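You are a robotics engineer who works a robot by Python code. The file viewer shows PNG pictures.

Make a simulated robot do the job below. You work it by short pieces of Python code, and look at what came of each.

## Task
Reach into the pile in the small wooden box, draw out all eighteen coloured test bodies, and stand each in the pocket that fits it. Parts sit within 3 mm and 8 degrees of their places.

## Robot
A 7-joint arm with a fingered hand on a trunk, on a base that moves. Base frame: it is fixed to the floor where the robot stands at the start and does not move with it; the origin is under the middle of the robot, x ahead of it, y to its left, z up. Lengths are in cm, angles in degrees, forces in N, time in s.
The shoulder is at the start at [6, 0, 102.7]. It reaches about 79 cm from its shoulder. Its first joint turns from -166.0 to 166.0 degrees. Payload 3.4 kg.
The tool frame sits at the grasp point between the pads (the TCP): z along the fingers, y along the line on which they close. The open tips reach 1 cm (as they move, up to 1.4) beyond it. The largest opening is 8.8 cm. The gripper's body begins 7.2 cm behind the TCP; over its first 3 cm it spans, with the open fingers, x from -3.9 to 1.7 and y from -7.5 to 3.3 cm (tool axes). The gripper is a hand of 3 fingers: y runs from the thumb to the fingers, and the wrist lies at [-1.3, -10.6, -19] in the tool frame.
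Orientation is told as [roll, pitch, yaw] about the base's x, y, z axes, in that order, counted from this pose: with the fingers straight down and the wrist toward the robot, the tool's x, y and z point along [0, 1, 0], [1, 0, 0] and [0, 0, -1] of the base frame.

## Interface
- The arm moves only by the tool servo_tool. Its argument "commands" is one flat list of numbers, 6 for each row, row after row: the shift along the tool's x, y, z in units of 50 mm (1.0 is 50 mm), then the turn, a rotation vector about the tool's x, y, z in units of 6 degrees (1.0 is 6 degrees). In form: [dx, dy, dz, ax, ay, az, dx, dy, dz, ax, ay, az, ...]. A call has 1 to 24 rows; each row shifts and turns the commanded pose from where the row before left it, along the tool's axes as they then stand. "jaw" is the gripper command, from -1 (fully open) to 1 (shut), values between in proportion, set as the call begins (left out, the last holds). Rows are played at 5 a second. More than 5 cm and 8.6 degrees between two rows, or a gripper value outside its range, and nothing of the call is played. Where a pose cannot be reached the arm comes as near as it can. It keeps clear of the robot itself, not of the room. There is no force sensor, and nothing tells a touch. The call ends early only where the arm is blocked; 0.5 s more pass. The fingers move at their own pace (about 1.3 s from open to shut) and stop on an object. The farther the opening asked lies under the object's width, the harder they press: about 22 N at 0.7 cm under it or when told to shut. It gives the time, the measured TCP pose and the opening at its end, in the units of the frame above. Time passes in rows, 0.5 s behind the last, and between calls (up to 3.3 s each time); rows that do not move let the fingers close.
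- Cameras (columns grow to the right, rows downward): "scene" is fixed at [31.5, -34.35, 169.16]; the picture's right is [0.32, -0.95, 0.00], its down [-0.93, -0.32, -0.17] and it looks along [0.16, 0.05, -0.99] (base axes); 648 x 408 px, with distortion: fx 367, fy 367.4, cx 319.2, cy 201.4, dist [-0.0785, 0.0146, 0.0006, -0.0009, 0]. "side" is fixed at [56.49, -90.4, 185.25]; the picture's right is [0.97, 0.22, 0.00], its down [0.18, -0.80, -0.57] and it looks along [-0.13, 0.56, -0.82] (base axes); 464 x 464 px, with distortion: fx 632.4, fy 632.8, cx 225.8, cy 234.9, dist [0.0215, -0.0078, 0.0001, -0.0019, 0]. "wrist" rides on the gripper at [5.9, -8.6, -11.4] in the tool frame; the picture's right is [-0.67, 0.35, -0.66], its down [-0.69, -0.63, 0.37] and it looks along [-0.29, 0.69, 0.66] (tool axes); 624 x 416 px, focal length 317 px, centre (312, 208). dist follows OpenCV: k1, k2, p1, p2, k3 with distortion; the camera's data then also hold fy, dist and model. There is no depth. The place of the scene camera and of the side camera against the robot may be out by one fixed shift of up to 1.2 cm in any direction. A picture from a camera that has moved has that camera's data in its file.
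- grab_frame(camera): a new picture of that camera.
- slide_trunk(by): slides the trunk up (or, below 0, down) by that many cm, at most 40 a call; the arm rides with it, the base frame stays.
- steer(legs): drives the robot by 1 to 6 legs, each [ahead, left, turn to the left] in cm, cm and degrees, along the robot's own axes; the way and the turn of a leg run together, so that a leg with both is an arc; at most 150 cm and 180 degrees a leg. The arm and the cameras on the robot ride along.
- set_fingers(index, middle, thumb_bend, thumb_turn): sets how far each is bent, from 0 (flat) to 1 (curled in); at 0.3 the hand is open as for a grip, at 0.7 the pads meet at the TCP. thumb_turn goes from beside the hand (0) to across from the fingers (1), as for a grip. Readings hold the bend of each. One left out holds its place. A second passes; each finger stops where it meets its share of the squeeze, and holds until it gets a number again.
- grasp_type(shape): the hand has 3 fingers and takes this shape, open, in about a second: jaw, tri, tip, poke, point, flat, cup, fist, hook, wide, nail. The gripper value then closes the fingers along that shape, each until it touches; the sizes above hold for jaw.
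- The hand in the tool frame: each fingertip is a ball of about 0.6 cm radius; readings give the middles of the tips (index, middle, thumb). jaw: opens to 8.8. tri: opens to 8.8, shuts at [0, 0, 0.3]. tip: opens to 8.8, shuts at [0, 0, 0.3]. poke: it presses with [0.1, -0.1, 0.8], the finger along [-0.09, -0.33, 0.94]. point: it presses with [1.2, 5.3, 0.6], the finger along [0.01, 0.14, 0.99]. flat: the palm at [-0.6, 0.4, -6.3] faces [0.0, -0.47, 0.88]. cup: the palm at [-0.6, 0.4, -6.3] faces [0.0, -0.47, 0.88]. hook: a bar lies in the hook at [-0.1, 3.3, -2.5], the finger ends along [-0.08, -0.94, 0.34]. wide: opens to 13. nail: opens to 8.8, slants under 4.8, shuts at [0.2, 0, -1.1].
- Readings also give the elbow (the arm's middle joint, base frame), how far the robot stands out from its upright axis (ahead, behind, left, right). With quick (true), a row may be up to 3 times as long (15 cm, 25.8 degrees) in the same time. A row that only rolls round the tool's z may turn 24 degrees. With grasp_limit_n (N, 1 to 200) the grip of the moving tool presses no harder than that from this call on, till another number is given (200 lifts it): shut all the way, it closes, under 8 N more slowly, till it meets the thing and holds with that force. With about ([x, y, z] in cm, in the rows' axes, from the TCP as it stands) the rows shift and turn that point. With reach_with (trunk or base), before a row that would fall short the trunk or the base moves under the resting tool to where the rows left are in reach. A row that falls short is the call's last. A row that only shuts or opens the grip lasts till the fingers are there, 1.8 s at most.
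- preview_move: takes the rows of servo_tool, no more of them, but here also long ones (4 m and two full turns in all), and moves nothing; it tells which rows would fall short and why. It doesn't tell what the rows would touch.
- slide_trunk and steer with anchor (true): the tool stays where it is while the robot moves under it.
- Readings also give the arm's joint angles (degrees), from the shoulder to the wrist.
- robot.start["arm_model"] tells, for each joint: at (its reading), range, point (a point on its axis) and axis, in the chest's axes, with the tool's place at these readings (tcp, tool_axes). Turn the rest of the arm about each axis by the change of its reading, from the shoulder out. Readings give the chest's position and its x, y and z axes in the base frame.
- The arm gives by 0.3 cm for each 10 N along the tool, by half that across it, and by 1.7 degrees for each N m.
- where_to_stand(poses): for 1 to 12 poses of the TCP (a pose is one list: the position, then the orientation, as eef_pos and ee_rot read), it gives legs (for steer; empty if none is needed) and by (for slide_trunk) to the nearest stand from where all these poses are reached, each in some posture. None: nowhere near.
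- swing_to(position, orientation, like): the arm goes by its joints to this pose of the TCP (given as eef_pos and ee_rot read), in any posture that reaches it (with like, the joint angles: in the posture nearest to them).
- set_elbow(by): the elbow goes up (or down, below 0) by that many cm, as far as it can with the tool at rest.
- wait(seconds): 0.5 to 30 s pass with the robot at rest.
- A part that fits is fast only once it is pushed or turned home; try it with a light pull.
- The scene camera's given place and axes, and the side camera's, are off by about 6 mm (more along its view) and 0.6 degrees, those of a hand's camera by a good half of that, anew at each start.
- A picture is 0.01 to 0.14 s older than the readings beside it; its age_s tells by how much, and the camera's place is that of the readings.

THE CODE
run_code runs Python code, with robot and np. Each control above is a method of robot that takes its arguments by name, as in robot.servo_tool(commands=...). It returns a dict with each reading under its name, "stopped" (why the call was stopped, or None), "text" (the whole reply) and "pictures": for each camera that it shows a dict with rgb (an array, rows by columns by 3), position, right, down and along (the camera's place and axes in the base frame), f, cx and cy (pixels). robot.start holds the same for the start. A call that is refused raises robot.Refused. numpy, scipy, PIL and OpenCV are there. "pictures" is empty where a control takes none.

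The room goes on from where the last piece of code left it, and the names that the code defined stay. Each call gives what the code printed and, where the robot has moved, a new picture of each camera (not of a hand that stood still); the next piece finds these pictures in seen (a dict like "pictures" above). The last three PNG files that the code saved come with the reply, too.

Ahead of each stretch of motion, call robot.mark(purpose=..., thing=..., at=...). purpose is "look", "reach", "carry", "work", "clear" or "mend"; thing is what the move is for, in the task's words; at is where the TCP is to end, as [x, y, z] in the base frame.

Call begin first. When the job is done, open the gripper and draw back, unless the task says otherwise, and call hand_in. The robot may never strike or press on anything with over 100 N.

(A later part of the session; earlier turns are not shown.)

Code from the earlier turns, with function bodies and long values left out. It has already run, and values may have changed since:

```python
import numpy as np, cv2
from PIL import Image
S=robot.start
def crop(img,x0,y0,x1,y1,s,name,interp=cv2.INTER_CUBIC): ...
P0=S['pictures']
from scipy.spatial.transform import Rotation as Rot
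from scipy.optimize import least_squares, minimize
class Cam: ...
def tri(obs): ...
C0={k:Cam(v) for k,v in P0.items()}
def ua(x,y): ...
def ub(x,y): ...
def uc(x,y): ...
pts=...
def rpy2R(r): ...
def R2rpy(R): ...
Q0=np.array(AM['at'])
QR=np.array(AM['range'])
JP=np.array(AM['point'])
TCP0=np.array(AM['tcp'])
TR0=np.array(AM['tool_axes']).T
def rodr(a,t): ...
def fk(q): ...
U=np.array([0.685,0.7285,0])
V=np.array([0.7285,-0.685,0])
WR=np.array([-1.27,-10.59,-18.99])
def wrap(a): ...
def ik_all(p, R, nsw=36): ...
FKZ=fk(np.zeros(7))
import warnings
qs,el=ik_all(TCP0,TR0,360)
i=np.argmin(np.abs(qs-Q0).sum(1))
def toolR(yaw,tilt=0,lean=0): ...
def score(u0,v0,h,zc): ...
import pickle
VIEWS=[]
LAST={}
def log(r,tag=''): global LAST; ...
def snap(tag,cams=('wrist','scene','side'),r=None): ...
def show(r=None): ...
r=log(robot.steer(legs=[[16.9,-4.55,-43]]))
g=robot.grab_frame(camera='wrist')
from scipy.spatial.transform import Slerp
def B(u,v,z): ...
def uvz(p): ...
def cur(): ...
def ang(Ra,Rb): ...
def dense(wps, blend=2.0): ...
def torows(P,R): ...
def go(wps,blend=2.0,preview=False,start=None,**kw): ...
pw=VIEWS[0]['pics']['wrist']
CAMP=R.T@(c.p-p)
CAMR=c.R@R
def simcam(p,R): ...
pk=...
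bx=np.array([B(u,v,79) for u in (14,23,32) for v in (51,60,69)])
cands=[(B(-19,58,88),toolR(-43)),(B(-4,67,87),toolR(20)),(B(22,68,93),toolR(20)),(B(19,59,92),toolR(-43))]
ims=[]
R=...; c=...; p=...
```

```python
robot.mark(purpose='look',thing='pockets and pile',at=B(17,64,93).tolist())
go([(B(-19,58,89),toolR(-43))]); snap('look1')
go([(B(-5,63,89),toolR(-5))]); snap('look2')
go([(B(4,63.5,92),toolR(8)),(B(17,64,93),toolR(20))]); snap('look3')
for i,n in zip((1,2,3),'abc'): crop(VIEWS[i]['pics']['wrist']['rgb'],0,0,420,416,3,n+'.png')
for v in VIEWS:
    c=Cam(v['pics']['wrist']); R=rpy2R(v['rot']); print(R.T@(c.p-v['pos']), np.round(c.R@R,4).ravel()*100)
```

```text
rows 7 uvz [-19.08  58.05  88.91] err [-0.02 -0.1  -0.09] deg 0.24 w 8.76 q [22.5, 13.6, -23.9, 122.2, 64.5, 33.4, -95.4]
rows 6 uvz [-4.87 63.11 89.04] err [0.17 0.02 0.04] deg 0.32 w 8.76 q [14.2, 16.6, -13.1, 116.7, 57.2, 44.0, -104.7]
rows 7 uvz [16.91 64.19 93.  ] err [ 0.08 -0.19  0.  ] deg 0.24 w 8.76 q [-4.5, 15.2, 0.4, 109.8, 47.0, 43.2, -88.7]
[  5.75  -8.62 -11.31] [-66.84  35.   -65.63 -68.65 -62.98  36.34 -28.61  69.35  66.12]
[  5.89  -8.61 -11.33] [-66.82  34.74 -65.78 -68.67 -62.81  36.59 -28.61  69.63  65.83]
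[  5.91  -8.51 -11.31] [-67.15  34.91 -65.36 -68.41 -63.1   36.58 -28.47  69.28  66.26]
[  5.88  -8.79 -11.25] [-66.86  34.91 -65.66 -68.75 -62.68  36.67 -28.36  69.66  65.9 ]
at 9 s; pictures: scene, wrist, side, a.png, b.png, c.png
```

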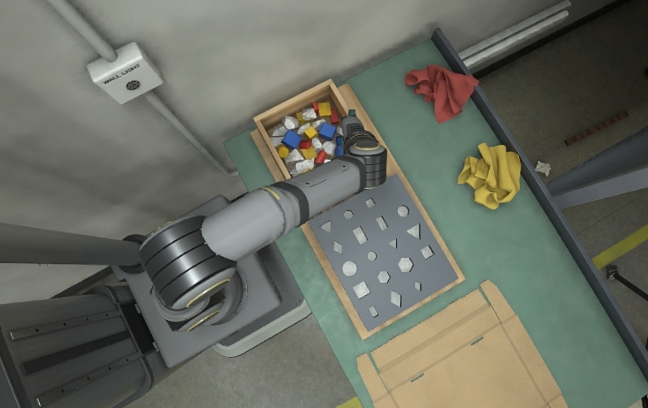

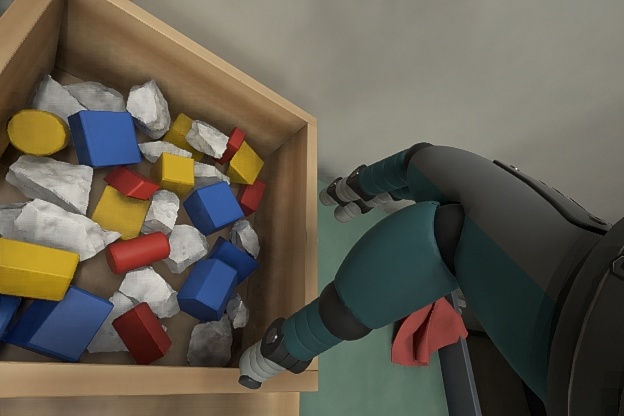

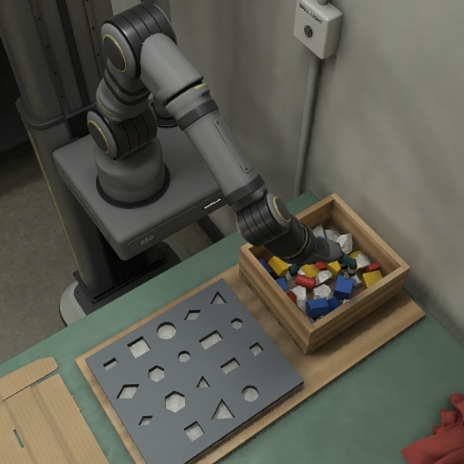

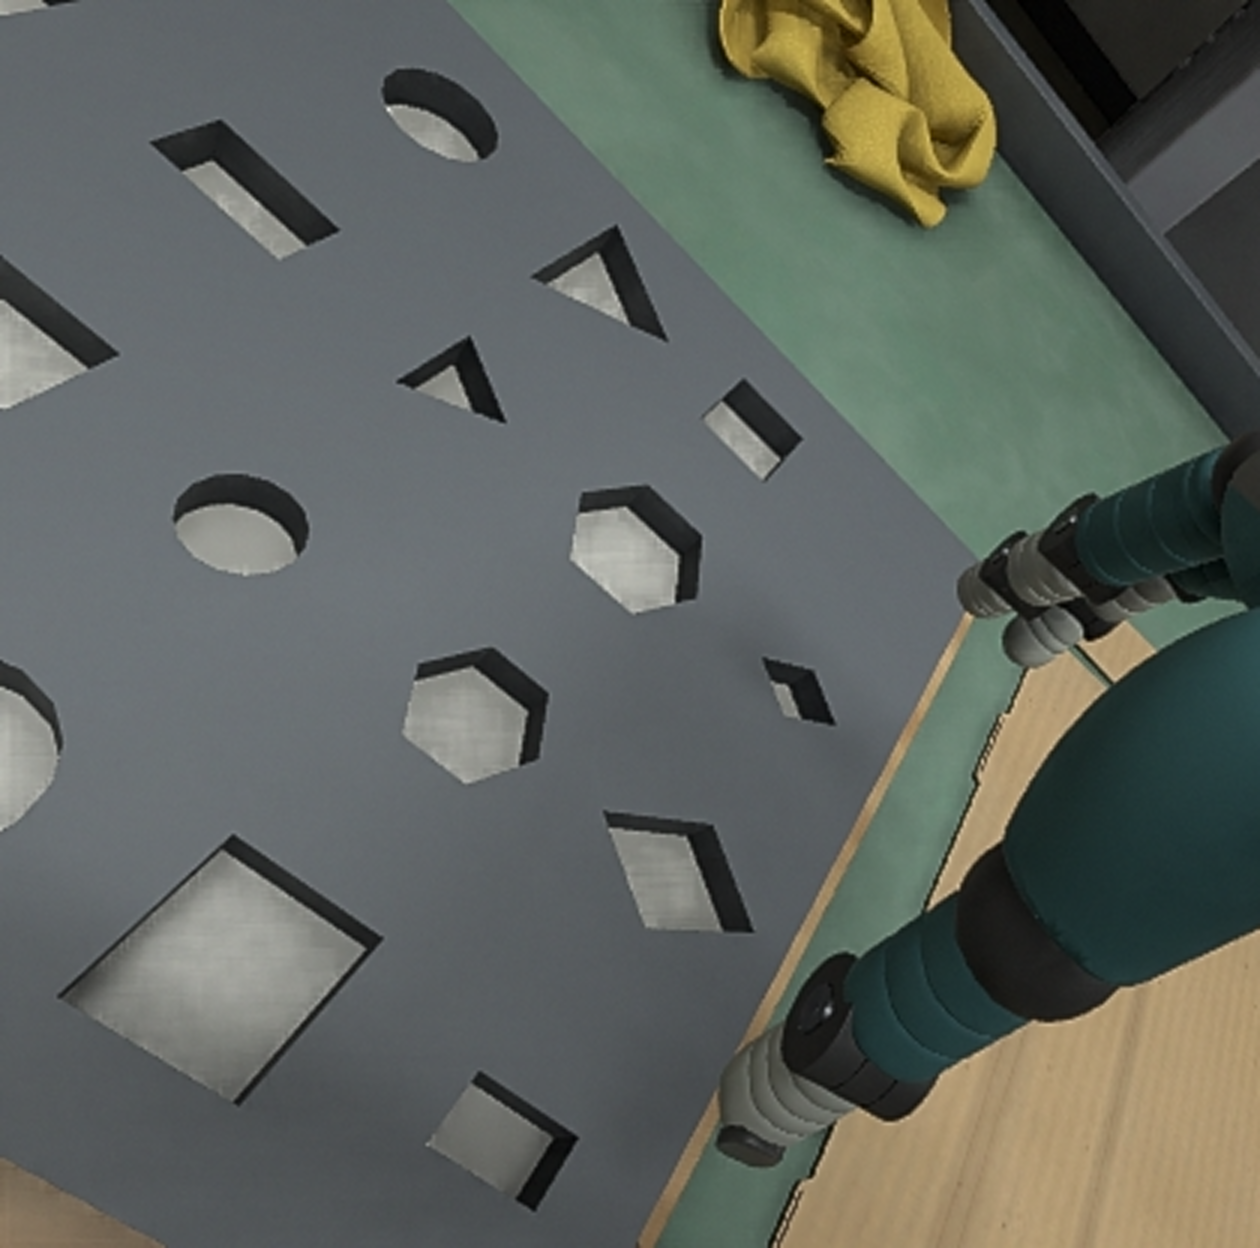

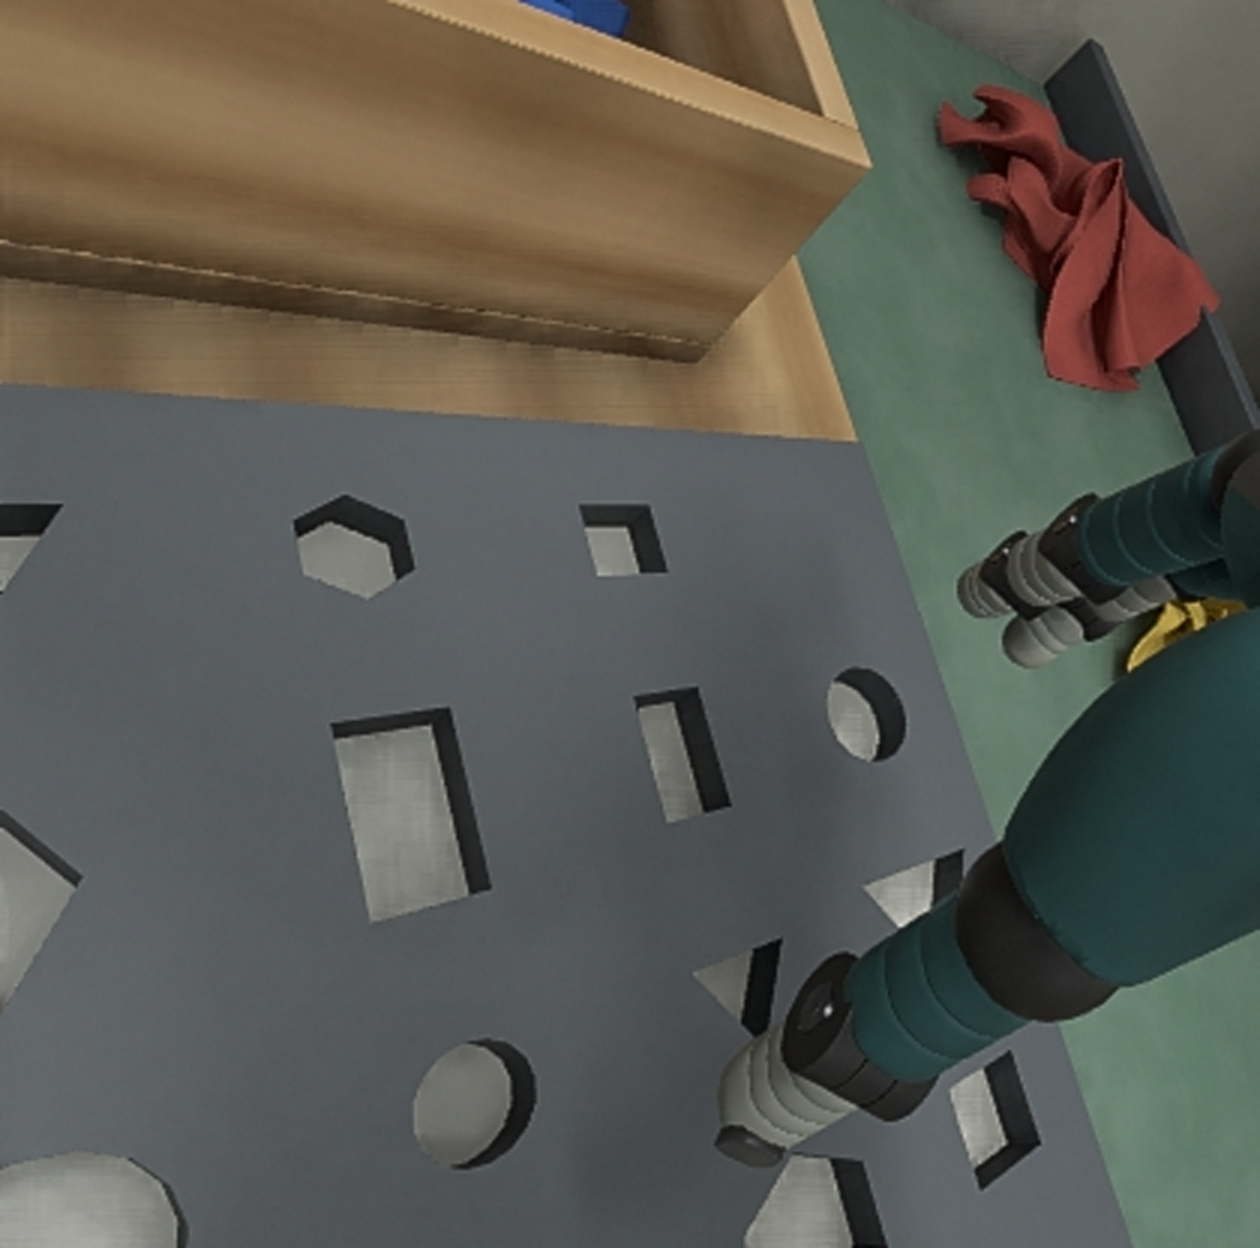

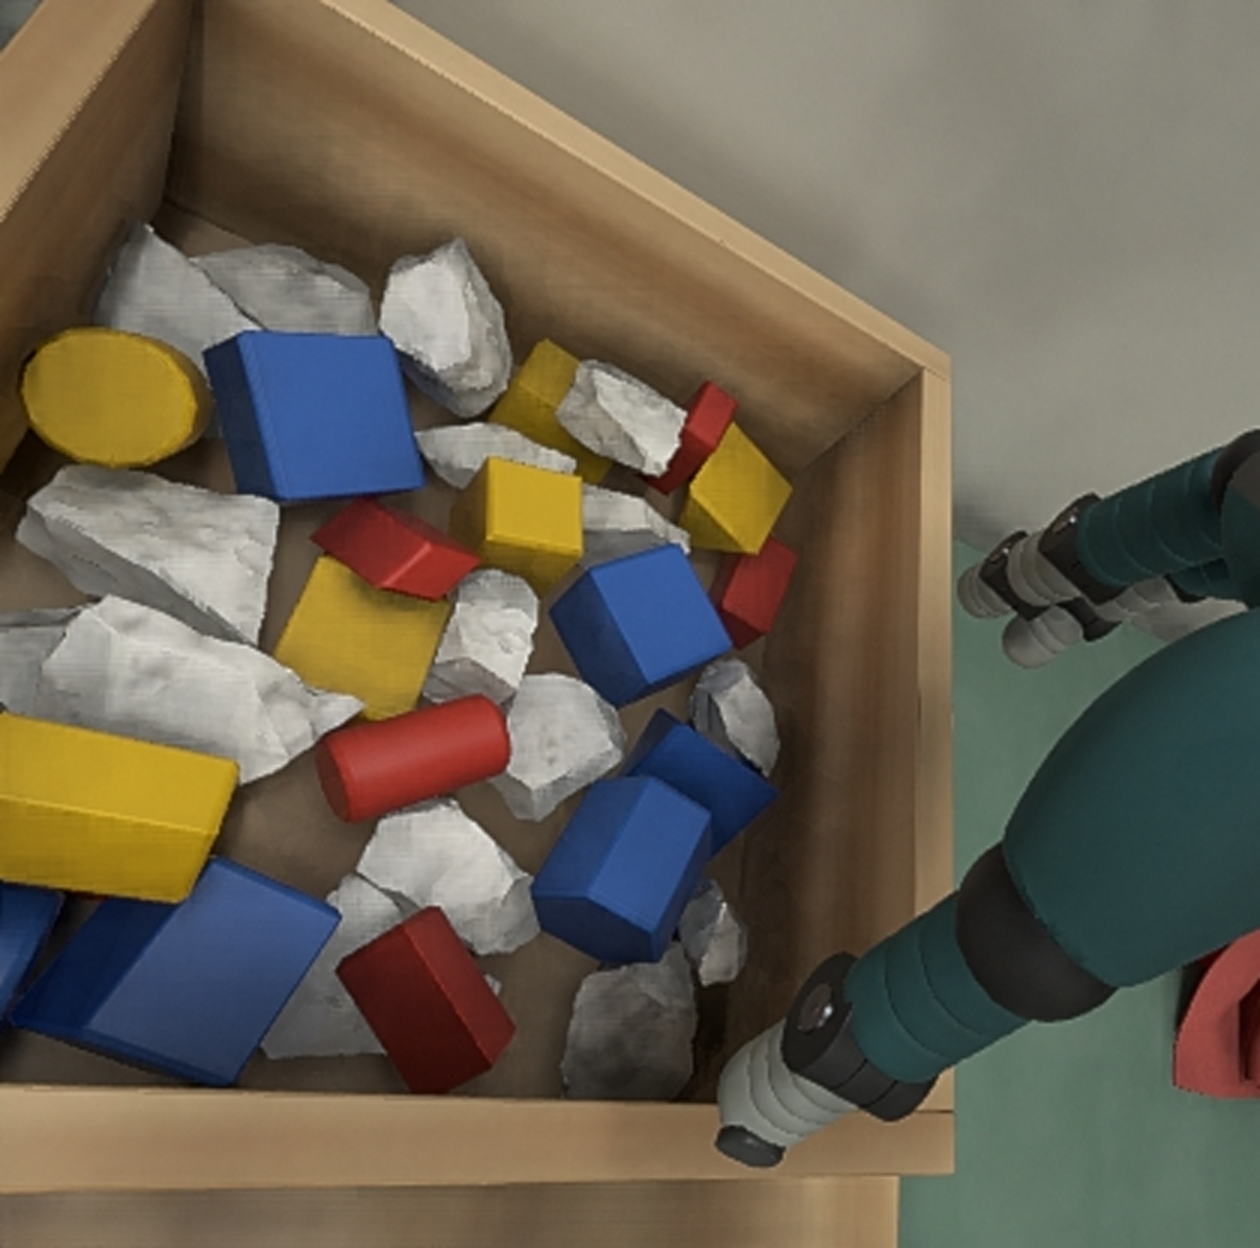

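```python
def rect(c,u0,u1,v0,v1,z,s=30):
    vv,uu=np.meshgrid(np.arange(v0,v1,1/s),np.arange(u1,u0,-1/s))
    X=uu[...,None]*U+vv[...,None]*V+np.array([0,0,z])
    m=c.proj(X).astype(np.float32)
    return cv2.remap(c.rgb,m[...,0],m[...,1],cv2.INTER_CUBIC)
ims=[rect(c,-24,9,48,77,78,20) for c in [Cam(VIEWS[0]['pics']['wrist']),Cam(VIEWS[1]['pics']['wrist']),Cam(VIEWS[2]['pics']['wrist']),C0['side']]]
Image.fromarray(np.vstack([np.hstack(ims[:2]),np.hstack(ims[2:])])).save('a.png')
for v,t in zip(VIEWS[1:],[(B(-19,58,89),toolR(-43)),(B(-5,63,89),toolR(-5)),(B(17,64,93),toolR(20))]):
    c=Cam(v['pics']['wrist']); print(t[1].T@(c.p-t[0]),np.round(c.R@t[1],4).ravel()*100)
    p,R,_,_=fk(v['q']); print('fk',v['chest']+v['chestR']@p-v['pos'],v['chest'])
```

```text
[  5.75  -8.54 -11.28] [-66.99  34.97 -65.49 -68.65 -62.76  36.72 -28.26  69.56  66.05]
fk [ 0.14 -0.07 -0.08] [ 14.19 -10.03 102.55]
[  6.    -8.33 -11.33] [-66.81  35.03 -65.65 -68.6  -63.16  36.11 -28.82  69.16  66.23]
fk [ 0.11 -0.06 -0.12] [ 14.21 -10.03 102.55]
[  5.71  -8.73 -11.27] [-66.8   35.02 -65.66 -68.7  -62.93  36.33 -28.59  69.38  66.1 ]
fk [-0.02 -0.18 -0.15] [ 14.23 -10.09 102.63]
at 9 s; pictures: a.png
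```

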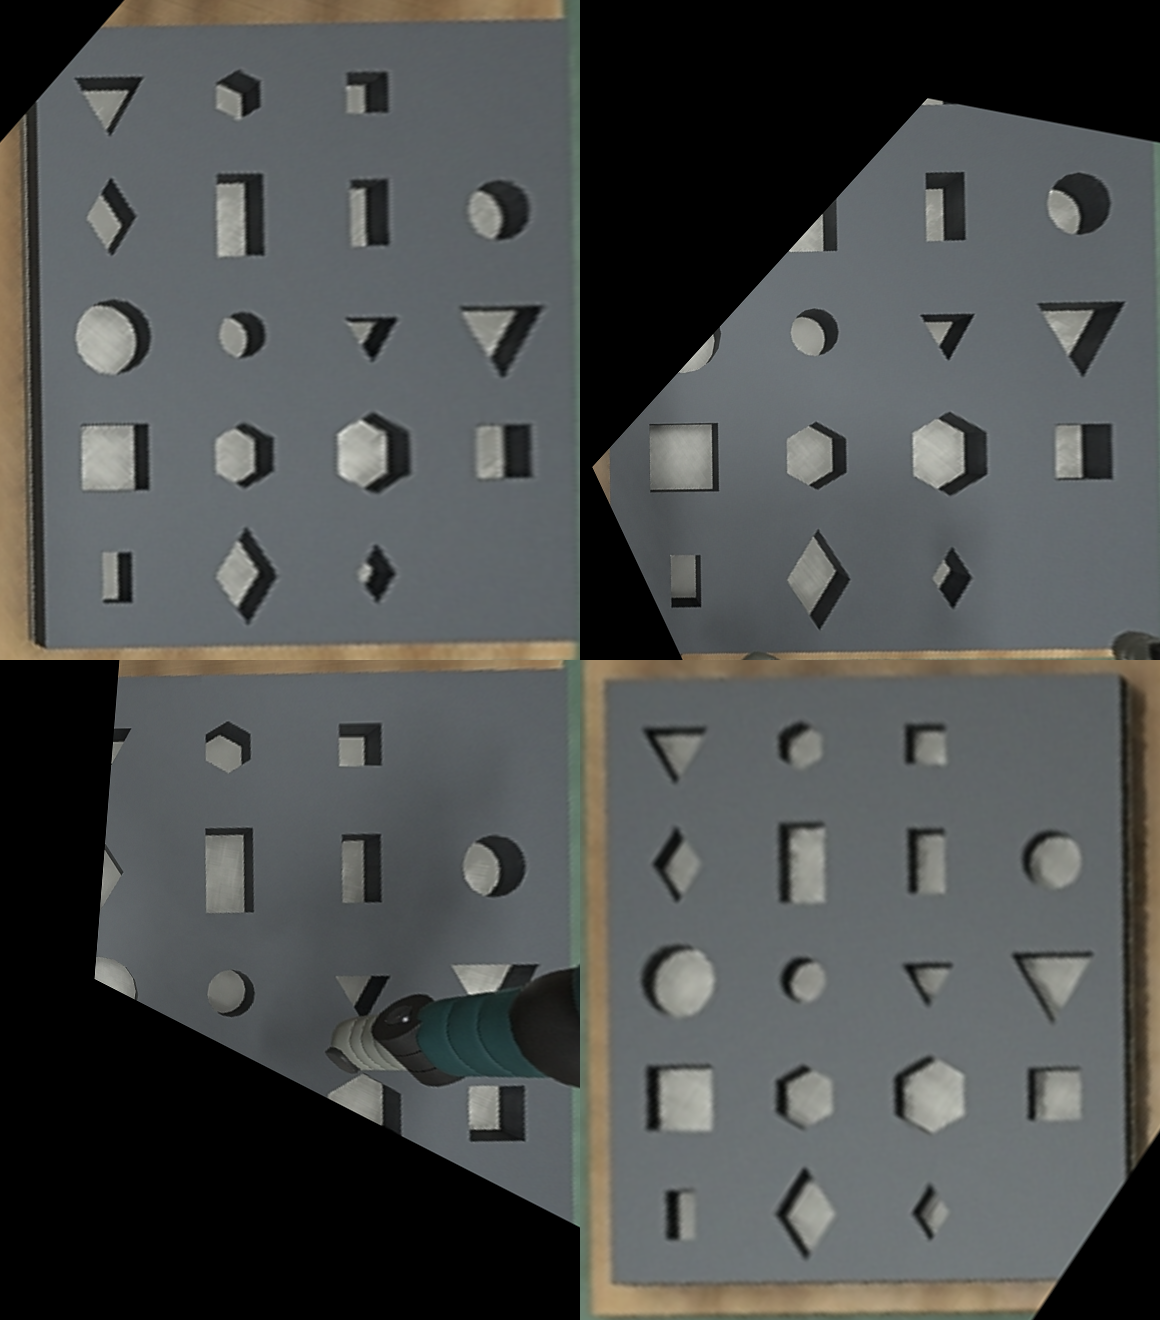

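```python
from scipy.ndimage import map_coordinates, gaussian_filter1d
# plate coords: x along V (away from robot), y along U (toward box)
LAY={'triM':(0,0),'hexS':(0,1),'sqS':(0,2),'rhM':(1,0),'recL':(1,1),'recM':(1,2),'cirM':(1,3),'cirL':(2,0),'cirS':(2,1),'triS':(2,2),'triL':(2,3),'sqL':(3,0),'hexM':(3,1),'hexL':(3,2),'sqM':(3,3),'recS':(4,0),'rhL':(4,1),'rhS':(4,2)}
NAMES=list(LAY)
def poly(kind,a,b=None,n=48):
    # a: width across x ; b: length along y. CCW
    if kind=='cir': t=np.arange(n)*2*np.pi/n; return a/2*np.c_[np.cos(t),np.sin(t)]
    if kind=='hex': t=np.radians(30+60*np.arange(6)); return a/np.sqrt(3)*np.c_[np.cos(t),np.sin(t)]
    if kind=='tri': t=np.radians(30+120*np.arange(3)); return a/np.sqrt(3)*np.c_[np.cos(t),np.sin(t)]
    if kind=='sq': b=a
    if kind in('sq','rec'): return np.array([[a,-b],[a,b],[-a,b],[-a,-b]])/2
    if kind=='rh': return np.array([[a,0],[0,b],[-a,0],[0,-b]])/2
PS={'triM':[3.45,0],'hexS':[2.25,0],'sqS':[2.15,0],'rhM':[2.4,3.9],'recL':[2.35,4.2],'recM':[1.95,3.4],'cirM':[3.1,0],'cirL':[3.8,0],'cirS':[2.35,0],'triS':[2.65,0],'triL':[4.25,0],'sqL':[3.4,0],'hexM':[2.95,0],'hexL':[3.65,0],'sqM':[2.8,0],'recS':[1.5,2.6],'rhL':[3.05,4.95],'rhS':[1.9,3.05]}
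PC={n:np.array([(c-1.5)*6.5,(2-r)*6.0]) for n,(r,c) in LAY.items()}
def samples(pg,kind,step=0.25,marg=0.2):
    # returns (edge idx, t)
    out=[]
    for i in range(len(pg)):
        L=np.linalg.norm(pg[(i+1)%len(pg)]-pg[i])
        if kind=='cir': out.append((i,0.5)); continue
        n=max(2,int((L-2*marg)/step)); out+= [(i,t) for t in np.linspace(marg/L,1-marg/L,n)]
    o=np.array(out); return o[:,0].astype(int),o[:,1]
# initial homography poses from the rectified pictures
def rpt(x,y): return B(9-y/20,48+x/20,78)
init={('w',0):(Cam(VIEWS[0]['pics']['wrist']),{'hexS':(238,95),'sqS':(367,92),'rhM':(111,216),'cirM':(499,210),'sqL':(115,457),'sqM':(503,452),'recS':(117,577),'rhS':(377,574)}),
('w',1):(Cam(VIEWS[1]['pics']['wrist']),{'recM':(365,206),'cirM':(499,204),'cirS':(234,333),'sqL':(104,457),'sqM':(503,451),'recS':(106,580),'rhS':(372,578)}),
('w',2):(Cam(VIEWS[2]['pics']['wrist']),{'hexS':(228,87),'sqS':(360,85),'recL':(229,210),'cirM':(494,206),'cirS':(231,333),'sqM':(497,452)}),
('side',0):(C0['side'],{'hexS':(221,84),'sqS':(345,84),'rhM':(97,204),'cirM':(471,200),'sqL':(100,438),'sqM':(475,434),'recS':(101,554),'rhS':(350,551)})}
OBS={k:{n:c.proj(rpt(*xy)) for n,xy in d.items()} for k,(c,d) in init.items()}
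CAMS={k:c for k,(c,d) in init.items()}
CAMS[('scene',0)]=C0['scene']
OBS[('scene',0)]={n:np.array(ua(*xy)) for n,xy in {'hexS':(474,617),'sqS':(561,571),'rhM':(432,749),'cirM':(693,604),'sqL':(526,918),'sqM':(789,768),'recS':(575,1006),'rhS':(752,904)}.items()}
CAMS[('w',-1)]=C0['wrist']
OBS[('w',-1)]={n:np.array(uc(*xy)) for n,xy in {'hexS':(385,661),'sqS':(461,649),'rhM':(322,792),'sqL':(383,1056),'sqM':(613,924),'rhS':(583,1077),'hexL':(549,961)}.items()}
import copy
def moved(c,R,p):
    d=copy.copy(c); d.R=R; d.p=np.array(p,float); return d
def pnp(c,X,uv):
    ok,rv,tv=cv2.solvePnP(np.array(X,float),np.array(uv,float),c.K,c.d,flags=cv2.SOLVEPNP_SQPNP)
    rv,tv=cv2.solvePnPRefineLM(np.array(X,float),np.array(uv,float),c.K,c.d,rv,tv)
    R=cv2.Rodrigues(rv)[0]; return moved(c,R,-R.T@tv.ravel())
PCAM={k:pnp(CAMS[k],[np.r_[PC[n],0] for n in o],list(o.values())) for k,o in OBS.items()}
HANDM=np.zeros((416,624),np.uint8)
cv2.fillPoly(HANDM,[np.array([[624,416],[540,416],[460,300],[370,340],[300,380],[250,396],[232,380],[238,345],[275,312],[330,275],[335,225],[312,200],[335,170],[410,138],[500,150],[624,215]])],1)
def gray(c):
    if not hasattr(c,'g'): c.g=c.rgb.astype(float).mean(2)
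    return c.g
def find_edges(c,X,Tn,rng,mask=None,thr=4):
    p=c.proj(X); q=c.proj(X+0.02*Tn); t=q-p; t/=np.linalg.norm(t,axis=1,keepdims=True); n=np.c_[t[:,1],-t[:,0]]
    s=np.arange(-rng-1,rng+1.01,0.25); g=gray(c); H,W=g.shape
    pr=0
    for o in(-0.7,0,0.7):
        pp=p[:,None]+s[None,:,None]*n[:,None]+o*t[:,None]
        pr=pr+map_coordinates(g,[pp[...,1],pp[...,0]],order=1,mode='nearest')/3
    d=np.abs(gaussian_filter1d(pr,2,axis=1,order=1))*4
    w=d*np.exp(-s**2/(2*(rng*0.7)**2)); w[:,:4]=0; w[:,-4:]=0
    pkm=(d[:,1:-1]>=d[:,:-2])&(d[:,1:-1]>=d[:,2:]); w[:,1:-1]*=pkm
    i=np.clip(w.argmax(1),1,len(s)-2); r=np.arange(len(p))
    a,b,cc=d[r,i-1],d[r,i],d[r,i+1]; off=0.5*(a-cc)/np.minimum(a-2*b+cc,-1e-9)
    e=p+(s[i]+0.25*np.clip(off,-1,1))[:,None]*n
    ok=(w.max(1)>0)&(b>thr)&(p[:,0]>3)&(p[:,0]<W-4)&(p[:,1]>3)&(p[:,1]<H-4)
    if mask is not None: ok&=mask[np.clip(p[:,1].astype(int),0,H-1),np.clip(p[:,0].astype(int),0,W-1)]==0
    return e,n,ok
SM={n:samples(poly(n[:-1],*PS[n]),n[:-1]) for n in NAMES}
def contour(PC,PS,names=NAMES):
    X=[];T=[];I=[]
    for n in names:
        pg=poly(n[:-1],*PS[n]); i,t=SM[n]; d=np.roll(pg,-1,0)[i]-pg[i]
        X.append(pg[i]+t[:,None]*d+PC[n]); T.append(d/np.linalg.norm(d,axis=1,keepdims=True)); I.append(np.full(len(i),NAMES.index(n)))
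    X=np.vstack(X);T=np.vstack(T)
    return np.c_[X,np.zeros(len(X))],np.c_[T,np.zeros(len(X))],np.concatenate(I)
def dcam(c,x): return moved(c,Rot.from_rotvec(x[3:6]).as_matrix()@c.R,c.p+x[:3])
keys=list(PCAM)
for it,rng in enumerate((3,2,1.5,1.2)):
    X,T,I=contour(PC,PS); E={k:find_edges(PCAM[k],X,T,rng,HANDM if k[0]=='w' else None) for k in keys}
    def unpack(x):
        y=x[6*len(keys):]
        pc={n:np.array([(c-1.5)*y[-1],(2-r)*6.0])+y[4*i:4*i+2] for i,(n,(r,c)) in enumerate(LAY.items())}
        ps={n:list(np.array(PS[n])+y[4*i+2:4*i+4]) for i,n in enumerate(NAMES)}
        return {k:dcam(PCAM[k],x[6*j:6*j+6]) for j,k in enumerate(keys)},pc,ps
    def res(x):
        cs,pc,ps=unpack(x); X,_,_=contour(pc,ps); r=[]
        for k in keys:
            e,n,ok=E[k]; r.append(((cs[k].proj(X[ok])-e[ok])*n[ok]).sum(1)*(1 if k[0]=='w' and k[1]>=0 else 0.4))
        y=x[6*len(keys):-1].reshape(-1,4)
        return np.concatenate(r+[y[:,:2].ravel()*10,y[:,2:].ravel()*0.01])
    x0=np.zeros(6*len(keys)+73); x0[-1]=6.5
    o=least_squares(res,x0,loss='soft_l1',f_scale=0.3,x_scale='jac',max_nfev=12)
    PCAM,PC,PS=unpack(o.x); print(it,np.sqrt(np.mean(o.fun**2)),o.x[-1])
for i,n in enumerate(NAMES): print(n,np.round(PC[n],3).tolist(),np.round(PS[n],3).tolist())
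for k in keys:
    c=CAMS[k];d=PCAM[k]; Rwp=c.R.T@d.R
    print(k,c.p-Rwp@d.p,Rot.from_matrix(Rwp).as_euler('xyz',degrees=True))
```

```text
0 0.3063504671167911 6.48896871497754
1 0.23815011847829476 6.415558015574433
2 0.18971302218341307 6.430498173552894
3 0.16328792830727554 6.4176551358008345
triM [-9.616, 11.999] [3.44, -0.0]
hexS [-3.201, 12.004] [2.173, -0.0]
sqS [3.213, 12.015] [2.052, 0.0]
rhM [-9.619, 5.996] [2.485, 3.97]
recL [-3.206, 5.998] [2.309, 4.119]
recM [3.21, 6.008] [1.869, 3.318]
cirM [9.625, 6.014] [2.99, 0.0]
cirL [-9.624, -0.015] [3.713, 0.0]
cirS [-3.208, -0.001] [2.286, 0.0]
triS [3.208, 0.006] [2.633, 0.0]
triL [9.626, 0.018] [4.228, -0.0]
sqL [-9.629, -6.01] [3.324, -0.0]
hexM [-3.213, -6.009] [2.862, -0.0]
hexL [3.204, -5.997] [3.541, -0.0]
sqM [9.62, -6.006] [2.663, 0.0]
recS [-9.631, -12.015] [1.443, 2.527]
rhL [-3.213, -12.008] [3.062, 4.892]
rhS [3.215, -11.99] [1.863, 3.031]
('w', 0) [ 40.8  -48.92  78.12] [ -0.35  -0.4  -42.42]
('w', 1) [ 40.35 -48.51  78.65] [ -0.38  -0.61 -42.46]
('w', 2) [ 40.41 -48.36  78.57] [  0.14  -0.39 -42.5 ]
('side', 0) [ 40.18 -46.56  75.19] [  0.41  -0.27 -42.74]
('scene', 0) [ 40.08 -48.35  75.15] [ -0.55   0.4  -42.47]
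('w', -1) [ 41.21 -49.1   78.34] [  0.04  -0.46 -42.48]
at 9 s; pictures: none, as the robot has not moved
```

```python
CAMP=np.array([5.88,-8.62,-11.32]); 
Ms=[Cam(v['pics']['wrist']).R@rpy2R(v['rot']) for v in VIEWS]; CAMR=Rot.from_matrix(Ms).mean().as_matrix(); print(CAMR*100)
def toolcam(rgb=None,P=None,R=None):
    P=CAMP if P is None else P; R=CAMR if R is None else R
    return Cam(dict(position=P,right=R[0],down=R[1],along=R[2],f=317.4,cx=312,cy=208,rgb=rgb))
class Draw:
    def __init__(s,c,box,sc,gain=1.0):
        s.c=c;s.box=box;s.sc=sc; x0,y0,x1,y1=box
        M=np.array([[sc,0,(-x0+.5)*sc-.5],[0,sc,(-y0+.5)*sc-.5]])
        s.im=cv2.warpAffine(c.rgb,M,(int((x1-x0)*sc),int((y1-y0)*sc)),flags=cv2.INTER_CUBIC)
        if gain!=1: s.im=(255*(s.im/255.)**(1/gain)).astype(np.uint8)
    def px(s,uv): return (np.asarray(uv)-s.box[:2]+.5)*s.sc-.5
    def inv(s,xy): return (np.asarray(xy)+.5)/s.sc-.5+s.box[:2]
    def line(s,X,col=(0,255,0),closed=False,th=1):
        p=np.clip(s.px(s.c.proj(X)),-20000,20000); cv2.polylines(s.im,[np.round(p*8).astype(np.int32)],closed,col,th,cv2.LINE_AA,3)
    def ball(s,X,r,col=(255,0,255)):
        d=X-s.c.p; d/=np.linalg.norm(d); a=np.cross(d,[0.3,0.2,1]);a/=np.linalg.norm(a);b=np.cross(d,a);t=np.linspace(0,2*np.pi,32)
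        s.line(X+r*(np.cos(t)[:,None]*a+np.sin(t)[:,None]*b),col)
    def dots(s,uv,col=(255,255,255),r=1):
        for p in s.px(uv): cv2.circle(s.im,(int(round(p[0])),int(round(p[1]))),r,col,-1)
    def text(s,X,t,col=(255,255,255)):
        p=s.px(s.c.proj(X)); cv2.putText(s.im,t,(int(p[0]),int(p[1])),0,0.5,col,1,cv2.LINE_AA)
    def save(s,n): Image.fromarray(s.im).save(n)
for i,n in((2,'a.png'),(3,'b.png')):
    v=VIEWS[i]; d=Draw(toolcam(v['pics']['wrist']['rgb']),(220,130,470,410),4.5,1.5)
    for t in v['tips']: d.ball(t,0.6)
    d.save(n)
print(VIEWS[2]['tips'])
```

```text
[[-66.92  34.89 -65.61]
 [-68.62 -62.89  36.55]
 [-28.51  69.48  66.03]]
[[ 0.5   4.85  0.26]
 [-0.88  5.04  0.26]
 [ 0.   -4.94  0.09]]
at 9 s; pictures: a.png, b.png
```

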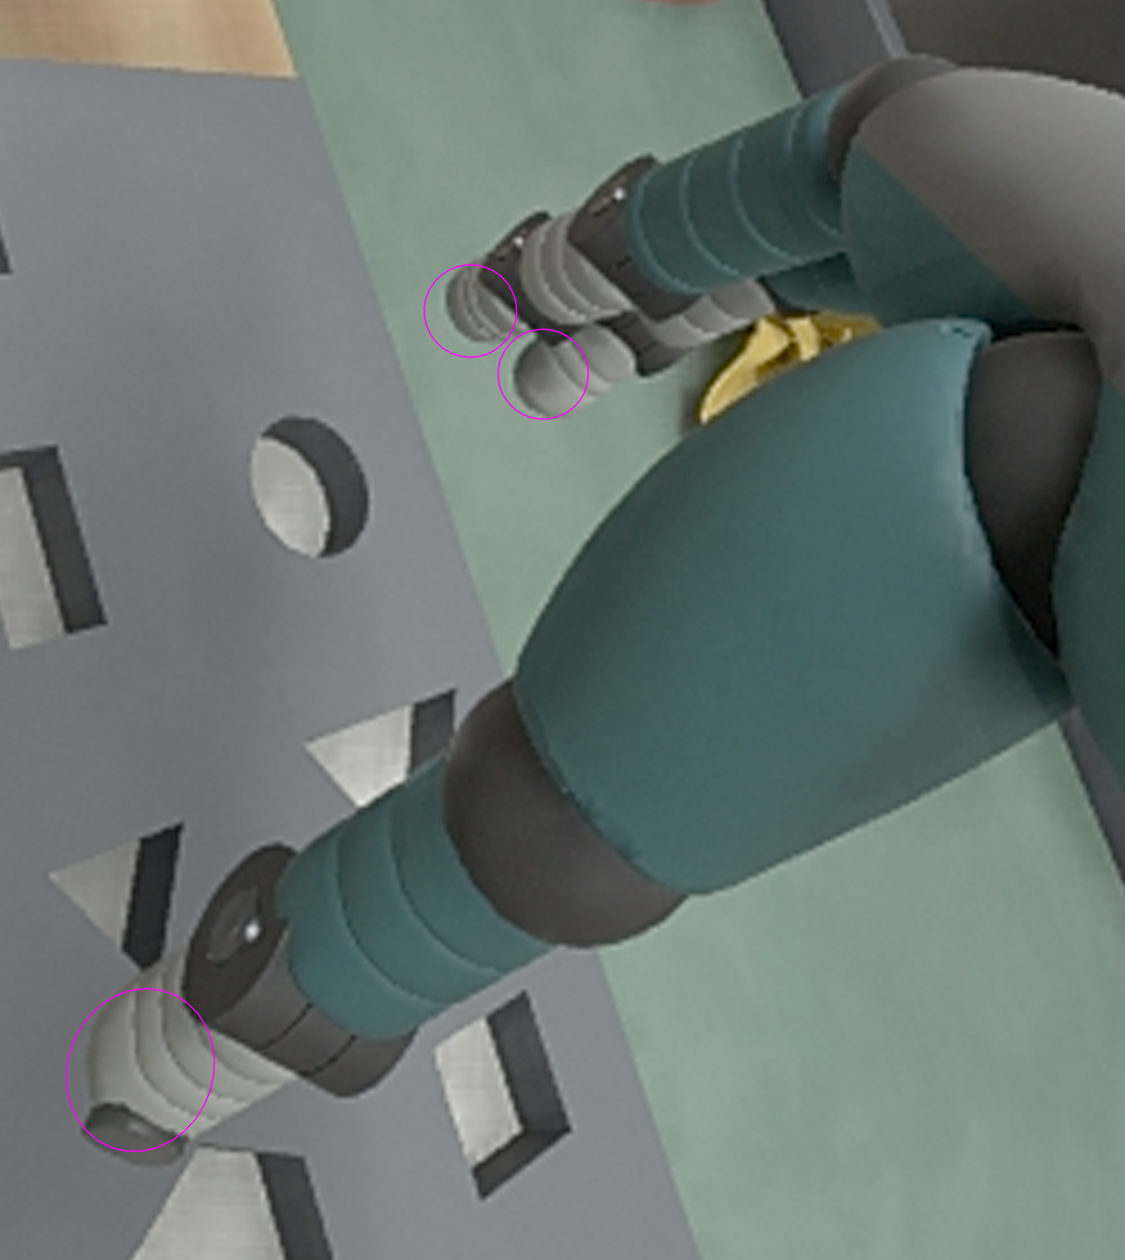

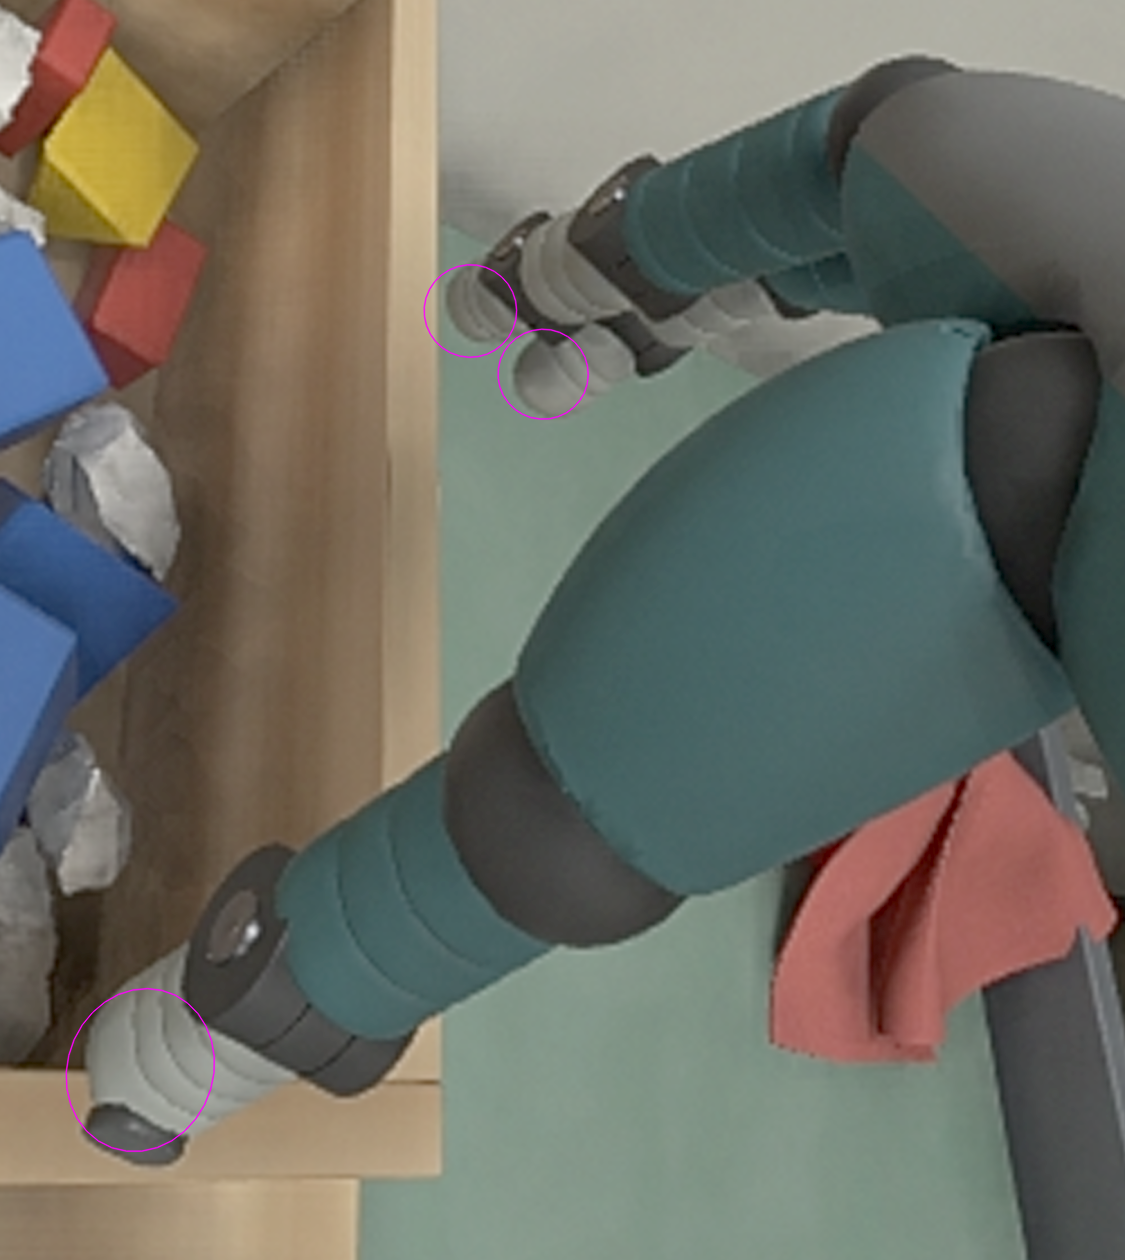

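```python
def inv2(x,y): return np.array([220+(x+.5)/4.5-.5,130+(y+.5)/4.5-.5])
TIPOBS=[(np.array([0.5,4.85,0.26]),inv2(489,306)),(np.array([-0.88,5.04,0.26]),inv2(557,375)),(np.array([0,-4.94,0.09]),inv2(157,1074))]
def meas_pose(v):
    # mean of the TCP reading and the pose implied by the picture's camera data
    c=Cam(v['pics']['wrist']); R1=rpy2R(v['rot']); R2=c.R.T@CAMR; p2=c.p-R2@CAMP
    return (v['pos']+p2)/2,Rot.from_matrix([R1,R2]).mean().as_matrix()
V_1=dict(pics=P0,pos=np.array(S['eef_pos']),rot=np.array(S['ee_rot']))
dat=[(meas_pose(VIEWS[i] if i>=0 else V_1),PCAM[('w',i)]) for i in(-1,0,1,2)]
def res(x):
    hp=CAMP+x[:3]; hR=Rot.from_rotvec(x[3:6]).as_matrix()@CAMR; O=x[6:9]; Rp=Rot.from_euler('xyz',x[9:12],degrees=True).as_matrix(); s=x[12]
    r=[x[:3]/0.2,np.degrees(x[3:6])/0.25,x[9:11]/0.05]
    for j,((p,R),c) in enumerate(dat):
        Rt=Rp@c.R.T@hR; pt=O+Rp@(c.p*s)-Rt@hp
        w=0.4 if j==0 else 1
        r+=[w*(pt-p)/0.08,w*np.degrees(Rot.from_matrix(Rt@R.T).as_rotvec())/0.15]
    tc=toolcam(None,hp,hR)
    for t,uv in TIPOBS: r.append((tc.proj(t)-uv)/1.0)
    return np.concatenate(r)
o=least_squares(res,np.r_[np.zeros(6),40.4,-48.5,79,0,0,-42.5,0.97]); x=o.x
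sd=np.sqrt(np.diag(np.linalg.inv(o.jac.T@o.jac)))
print(x[:3],np.degrees(x[3:6]),x[6:12],'%.4f'%x[12]); print(sd*10); print(o.fun)
```

```text
[0.07 0.06 0.05] [ 0.22  0.45 -0.06] [ 40.06 -48.06  79.14  -0.01  -0.01 -42.47] 0.9697
[0.52 0.48 0.74 0.02 0.02 0.02 0.78 0.84 1.32 0.48 0.47 1.53 0.03]
[ 0.35  0.29  0.24  0.89  1.78 -0.24 -0.28 -0.16 -0.92 -0.6  -0.11  0.01 -0.15 -0.04 -0.23  0.23  0.31  0.35 -0.24 -0.2   1.23  0.88 -0.42  0.83  0.16  0.07
 -0.64 -0.87  0.15 -0.36  0.21 -0.01 -0.76  0.9   0.33 -0.4   0.49 -0.56]
at 9 s; pictures: none, as the robot has not moved
```

```python
HP=CAMP+x[:3]; HR=Rot.from_rotvec(x[3:6]).as_matrix()@CAMR; FO=x[6:9].copy(); FR=Rot.from_euler('z',x[11],degrees=True).as_matrix(); sc=x[12]
PC={n:np.array([(c-1.5)*6.4177,(2-r)*6.0])*sc for n,(r,c) in LAY.items()}; PS={n:list(np.array(PS[n])*sc) for n in NAMES}
PCAM={k:moved(c,c.R,c.p*sc) for k,c in PCAM.items()}
def toF(p,R): return FR.T@(p-FO),FR.T@R
def toB(p,R): return FO+FR@p,FR@R
def wcamF(v,pose=None):
    p,R=pose or toF(*meas_pose(v)); return moved(Cam(v['pics']['wrist']),HR@R.T,p+R@HP)
def cam2tool(c): R=c.R.T@HR; return c.p-R@HP,R
PCAM[('w',3)]=wcamF(VIEWS[3])
def u3(x,y): return ((x+.5)/3-.5,(y+.5)/3-.5)
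sn,sd_,w_=PCAM[('scene',0)],PCAM[('side',0)],PCAM[('w',-1)]
for k,v in pts.items():
    o=[(c,u) for c,u in zip((sn,sd_,w_),v) if u is not None]
    if k=='box2': o.append((PCAM[('w',3)],u3(949,358)))
    if k=='box3': o+= [(PCAM[('w',3)],u3(953,1173)),(PCAM[('w',2)],u3(871,165))]
    print(k,*tri(o))
print('box bottom',tri([(PCAM[('w',2)],u3(697,362)),(sd_,ub(741,524))]))
print('floor corner',tri([(PCAM[('w',3)],u3(790,475)),(sn,ua(392,152))]))
for n in NAMES: print(n,np.round(PS[n],3).tolist(),end='; ')
# pocket depth from floor corners
for key,n,k,px in [(('w',1),'recM',2,(213,160)),(('w',1),'triL',0,(598,252)),(('w',1),'sqM',1,(724,399)),(('w',2),'sqS',1,(628,525)),(('w',2),'recM',1,(674,701))]:
    c=PCAM[key]; pg=poly(n[:-1],*PS[n])+PC[n]; best=[]
    for vtx in pg:
        zs=np.linspace(-2,0,201); e=np.linalg.norm(c.proj(np.c_[np.tile(vtx,(201,1)),zs])-u3(*px),axis=1); best.append((e.min(),zs[e.argmin()]))
    print(n,min(best))
```

```text
plate_near_box_L [-12.77  14.97  -0.2 ] [array([-0.3, -0. ]), array([0.2, 0.1]), array([0.3, 0.3])]
plate_box_R [13.05 14.92  0.26] [array([0.1, 0.5]), array([ 0.7, -0.2])]
plate_far_L [-12.68 -15.06  -0.07] [array([-0.1, -0.9]), array([-1.2,  0.1])]
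plate_far_R [ 13.35 -15.39  -0.71] [array([0.1, 0.3]), array([-0.1, -0.4])]
box1 [-12.69  42.2    7.52] [array([0.5, 0.9]), array([ 0.9, -0.6]), array([-0.2, -0.2])]
box2 [ 8.69 42.45  7.53] [array([0.2, 1.8]), array([ 1.7, -0.5]), array([-0.1, -0.7]), array([0.7, 0.2])]
box3 [ 8.78 19.15  7.45] [array([0.2, 1.2]), array([0.8, 0.1]), array([ 0.7, -1.7]), array([-0.3, -1.1])]
box4 [-12.58  18.86   7.44] [array([0.2, 0. ]), array([-0. , -0.1]), array([-0.2, -0.1])]
board1 [-14.8   43.98  -2.66] [array([0.6, 0.3]), array([-0.6, -0.9])]
board2 [15.11 43.39 -1.83] [array([0.2, 1.2]), array([ 1.6, -0.8])]
board4 [-14.65 -16.54  -1.83] [array([-0.1, -0.6]), array([-0.8,  0.1])]
table [-21.21  44.24  -1.42] [array([0.6, 2.1]), array([ 2.3, -1.2])]
box bottom (array([ 8.74, 19.14, -2.13]), [array([-0.4, -1.5]), array([-0.4,  0.7])])
floor corner (array([ 7.98, 42.21, -1.04]), [array([0.3, 0.3]), array([-0.2, -0. ])])
triM [3.336, -0.0]; hexS [2.107, -0.0]; sqS [1.99, 0.0]; rhM [2.409, 3.849]; recL [2.239, 3.994]; recM [1.812, 3.217]; cirM [2.899, 0.0]; cirL [3.601, 0.0]; cirS [2.216, 0.0]; triS [2.553, 0.0]; triL [4.1, -0.0]; sqL [3.223, -0.0]; hexM [2.776, -0.0]; hexL [3.433, -0.0]; sqM [2.582, 0.0]; recS [1.399, 2.45]; rhL [2.969, 4.744]; rhS [1.806, 2.939]; recM (np.float64(0.07215217938608189), np.float64(-1.35))
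triL (np.float64(0.19899745140428962), np.float64(-1.35))
sqM (np.float64(0.0432767911126169), np.float64(-1.25))
sqS (np.float64(0.07839885133733916), np.float64(-1.27))
recM (np.float64(0.13399474835348527), np.float64(-1.27))
at 9 s; pictures: none, as the robot has not moved
```

```python
BOX=np.array([-1.95,30.65,0.0,10.7,11.7,0.8,7.48]) # cx,cy,yaw,hx,hy,wall,ztop
def boxpts(b=None,step=0.5):
    cx,cy,yw,hx,hy,w,zt=BOX if b is None else b
    X=[];T=[]
    for (ax,ay) in((hx,hy),(hx-w,hy-w)):
        s=np.linspace(-.88,.88,36)
        for sg in(1,-1):
            X.append(np.c_[s*ax,np.full(36,sg*ay),np.full(36,zt)]);T.append(np.tile([1.,0,0],(36,1)))
            X.append(np.c_[np.full(36,sg*ax),s*ay,np.full(36,zt)]);T.append(np.tile([0,1.,0],(36,1)))
    Rz=rodr([0,0,1],np.radians(yw)); return np.vstack(X)@Rz.T+[cx,cy,0],np.vstack(T)@Rz.T
bk=[('w',-1),('w',2),('w',3),('side',0),('scene',0)]
c3=wcamF(VIEWS[3])
for rng in(4,2.5,1.5):
    X,T=boxpts(); E={k:find_edges(PCAM[k],X,T,rng,HANDM if k[0]=='w' else None,3) for k in bk}
    def res(x):
        X,_=boxpts(BOX+x[:7]); r=[]
        for k in bk:
            c=dcam(c3,x[7:]) if k==('w',3) else PCAM[k]; e,n,ok=E[k]
            r.append(((c.proj(X[ok])-e[ok])*n[ok]).sum(1)*(1 if k[0]=='w' else 0.5))
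        return np.concatenate(r+[x[7:10]/0.08*1.5,np.degrees(x[10:])/0.15*1.5])
    o=least_squares(res,np.zeros(13),loss='soft_l1',f_scale=0.4); BOX=BOX+o.x[:7]; PCAM[('w',3)]=dcam(c3,o.x[7:]); print(BOX,o.x[7:10],np.degrees(o.x[10:]),np.median(np.abs(o.fun)))
X,T=boxpts()
d=Draw(PCAM[('w',3)],(0,0,340,416),3); d.dots(d.c.proj(X),(0,255,0)); d.save('a.png')
d=Draw(PCAM[('side',0)],(230,185,420,360),5); d.dots(d.c.proj(X),(0,255,0)); d.save('b.png')
d=Draw(PCAM[('scene',0)],(245,70,390,215),7); d.dots(d.c.proj(X),(0,255,0)); d.save('c.png')
```

```text
[-1.97 30.65  0.05 10.74 11.75  1.19  7.46] [ 0.06 -0.12 -0.02] [0.03 0.   0.  ] 0.16457591383279135
[-1.97 30.63  0.01 10.74 11.73  1.19  7.47] [ 0.07 -0.09  0.  ] [0.15 0.01 0.05] 0.14109591031635443
[-1.97 30.61  0.01 10.73 11.72  1.19  7.48] [ 0.06 -0.08  0.01] [0.18 0.01 0.08] 0.12408254324425108
at 9 s; pictures: a.png, b.png, c.png
```

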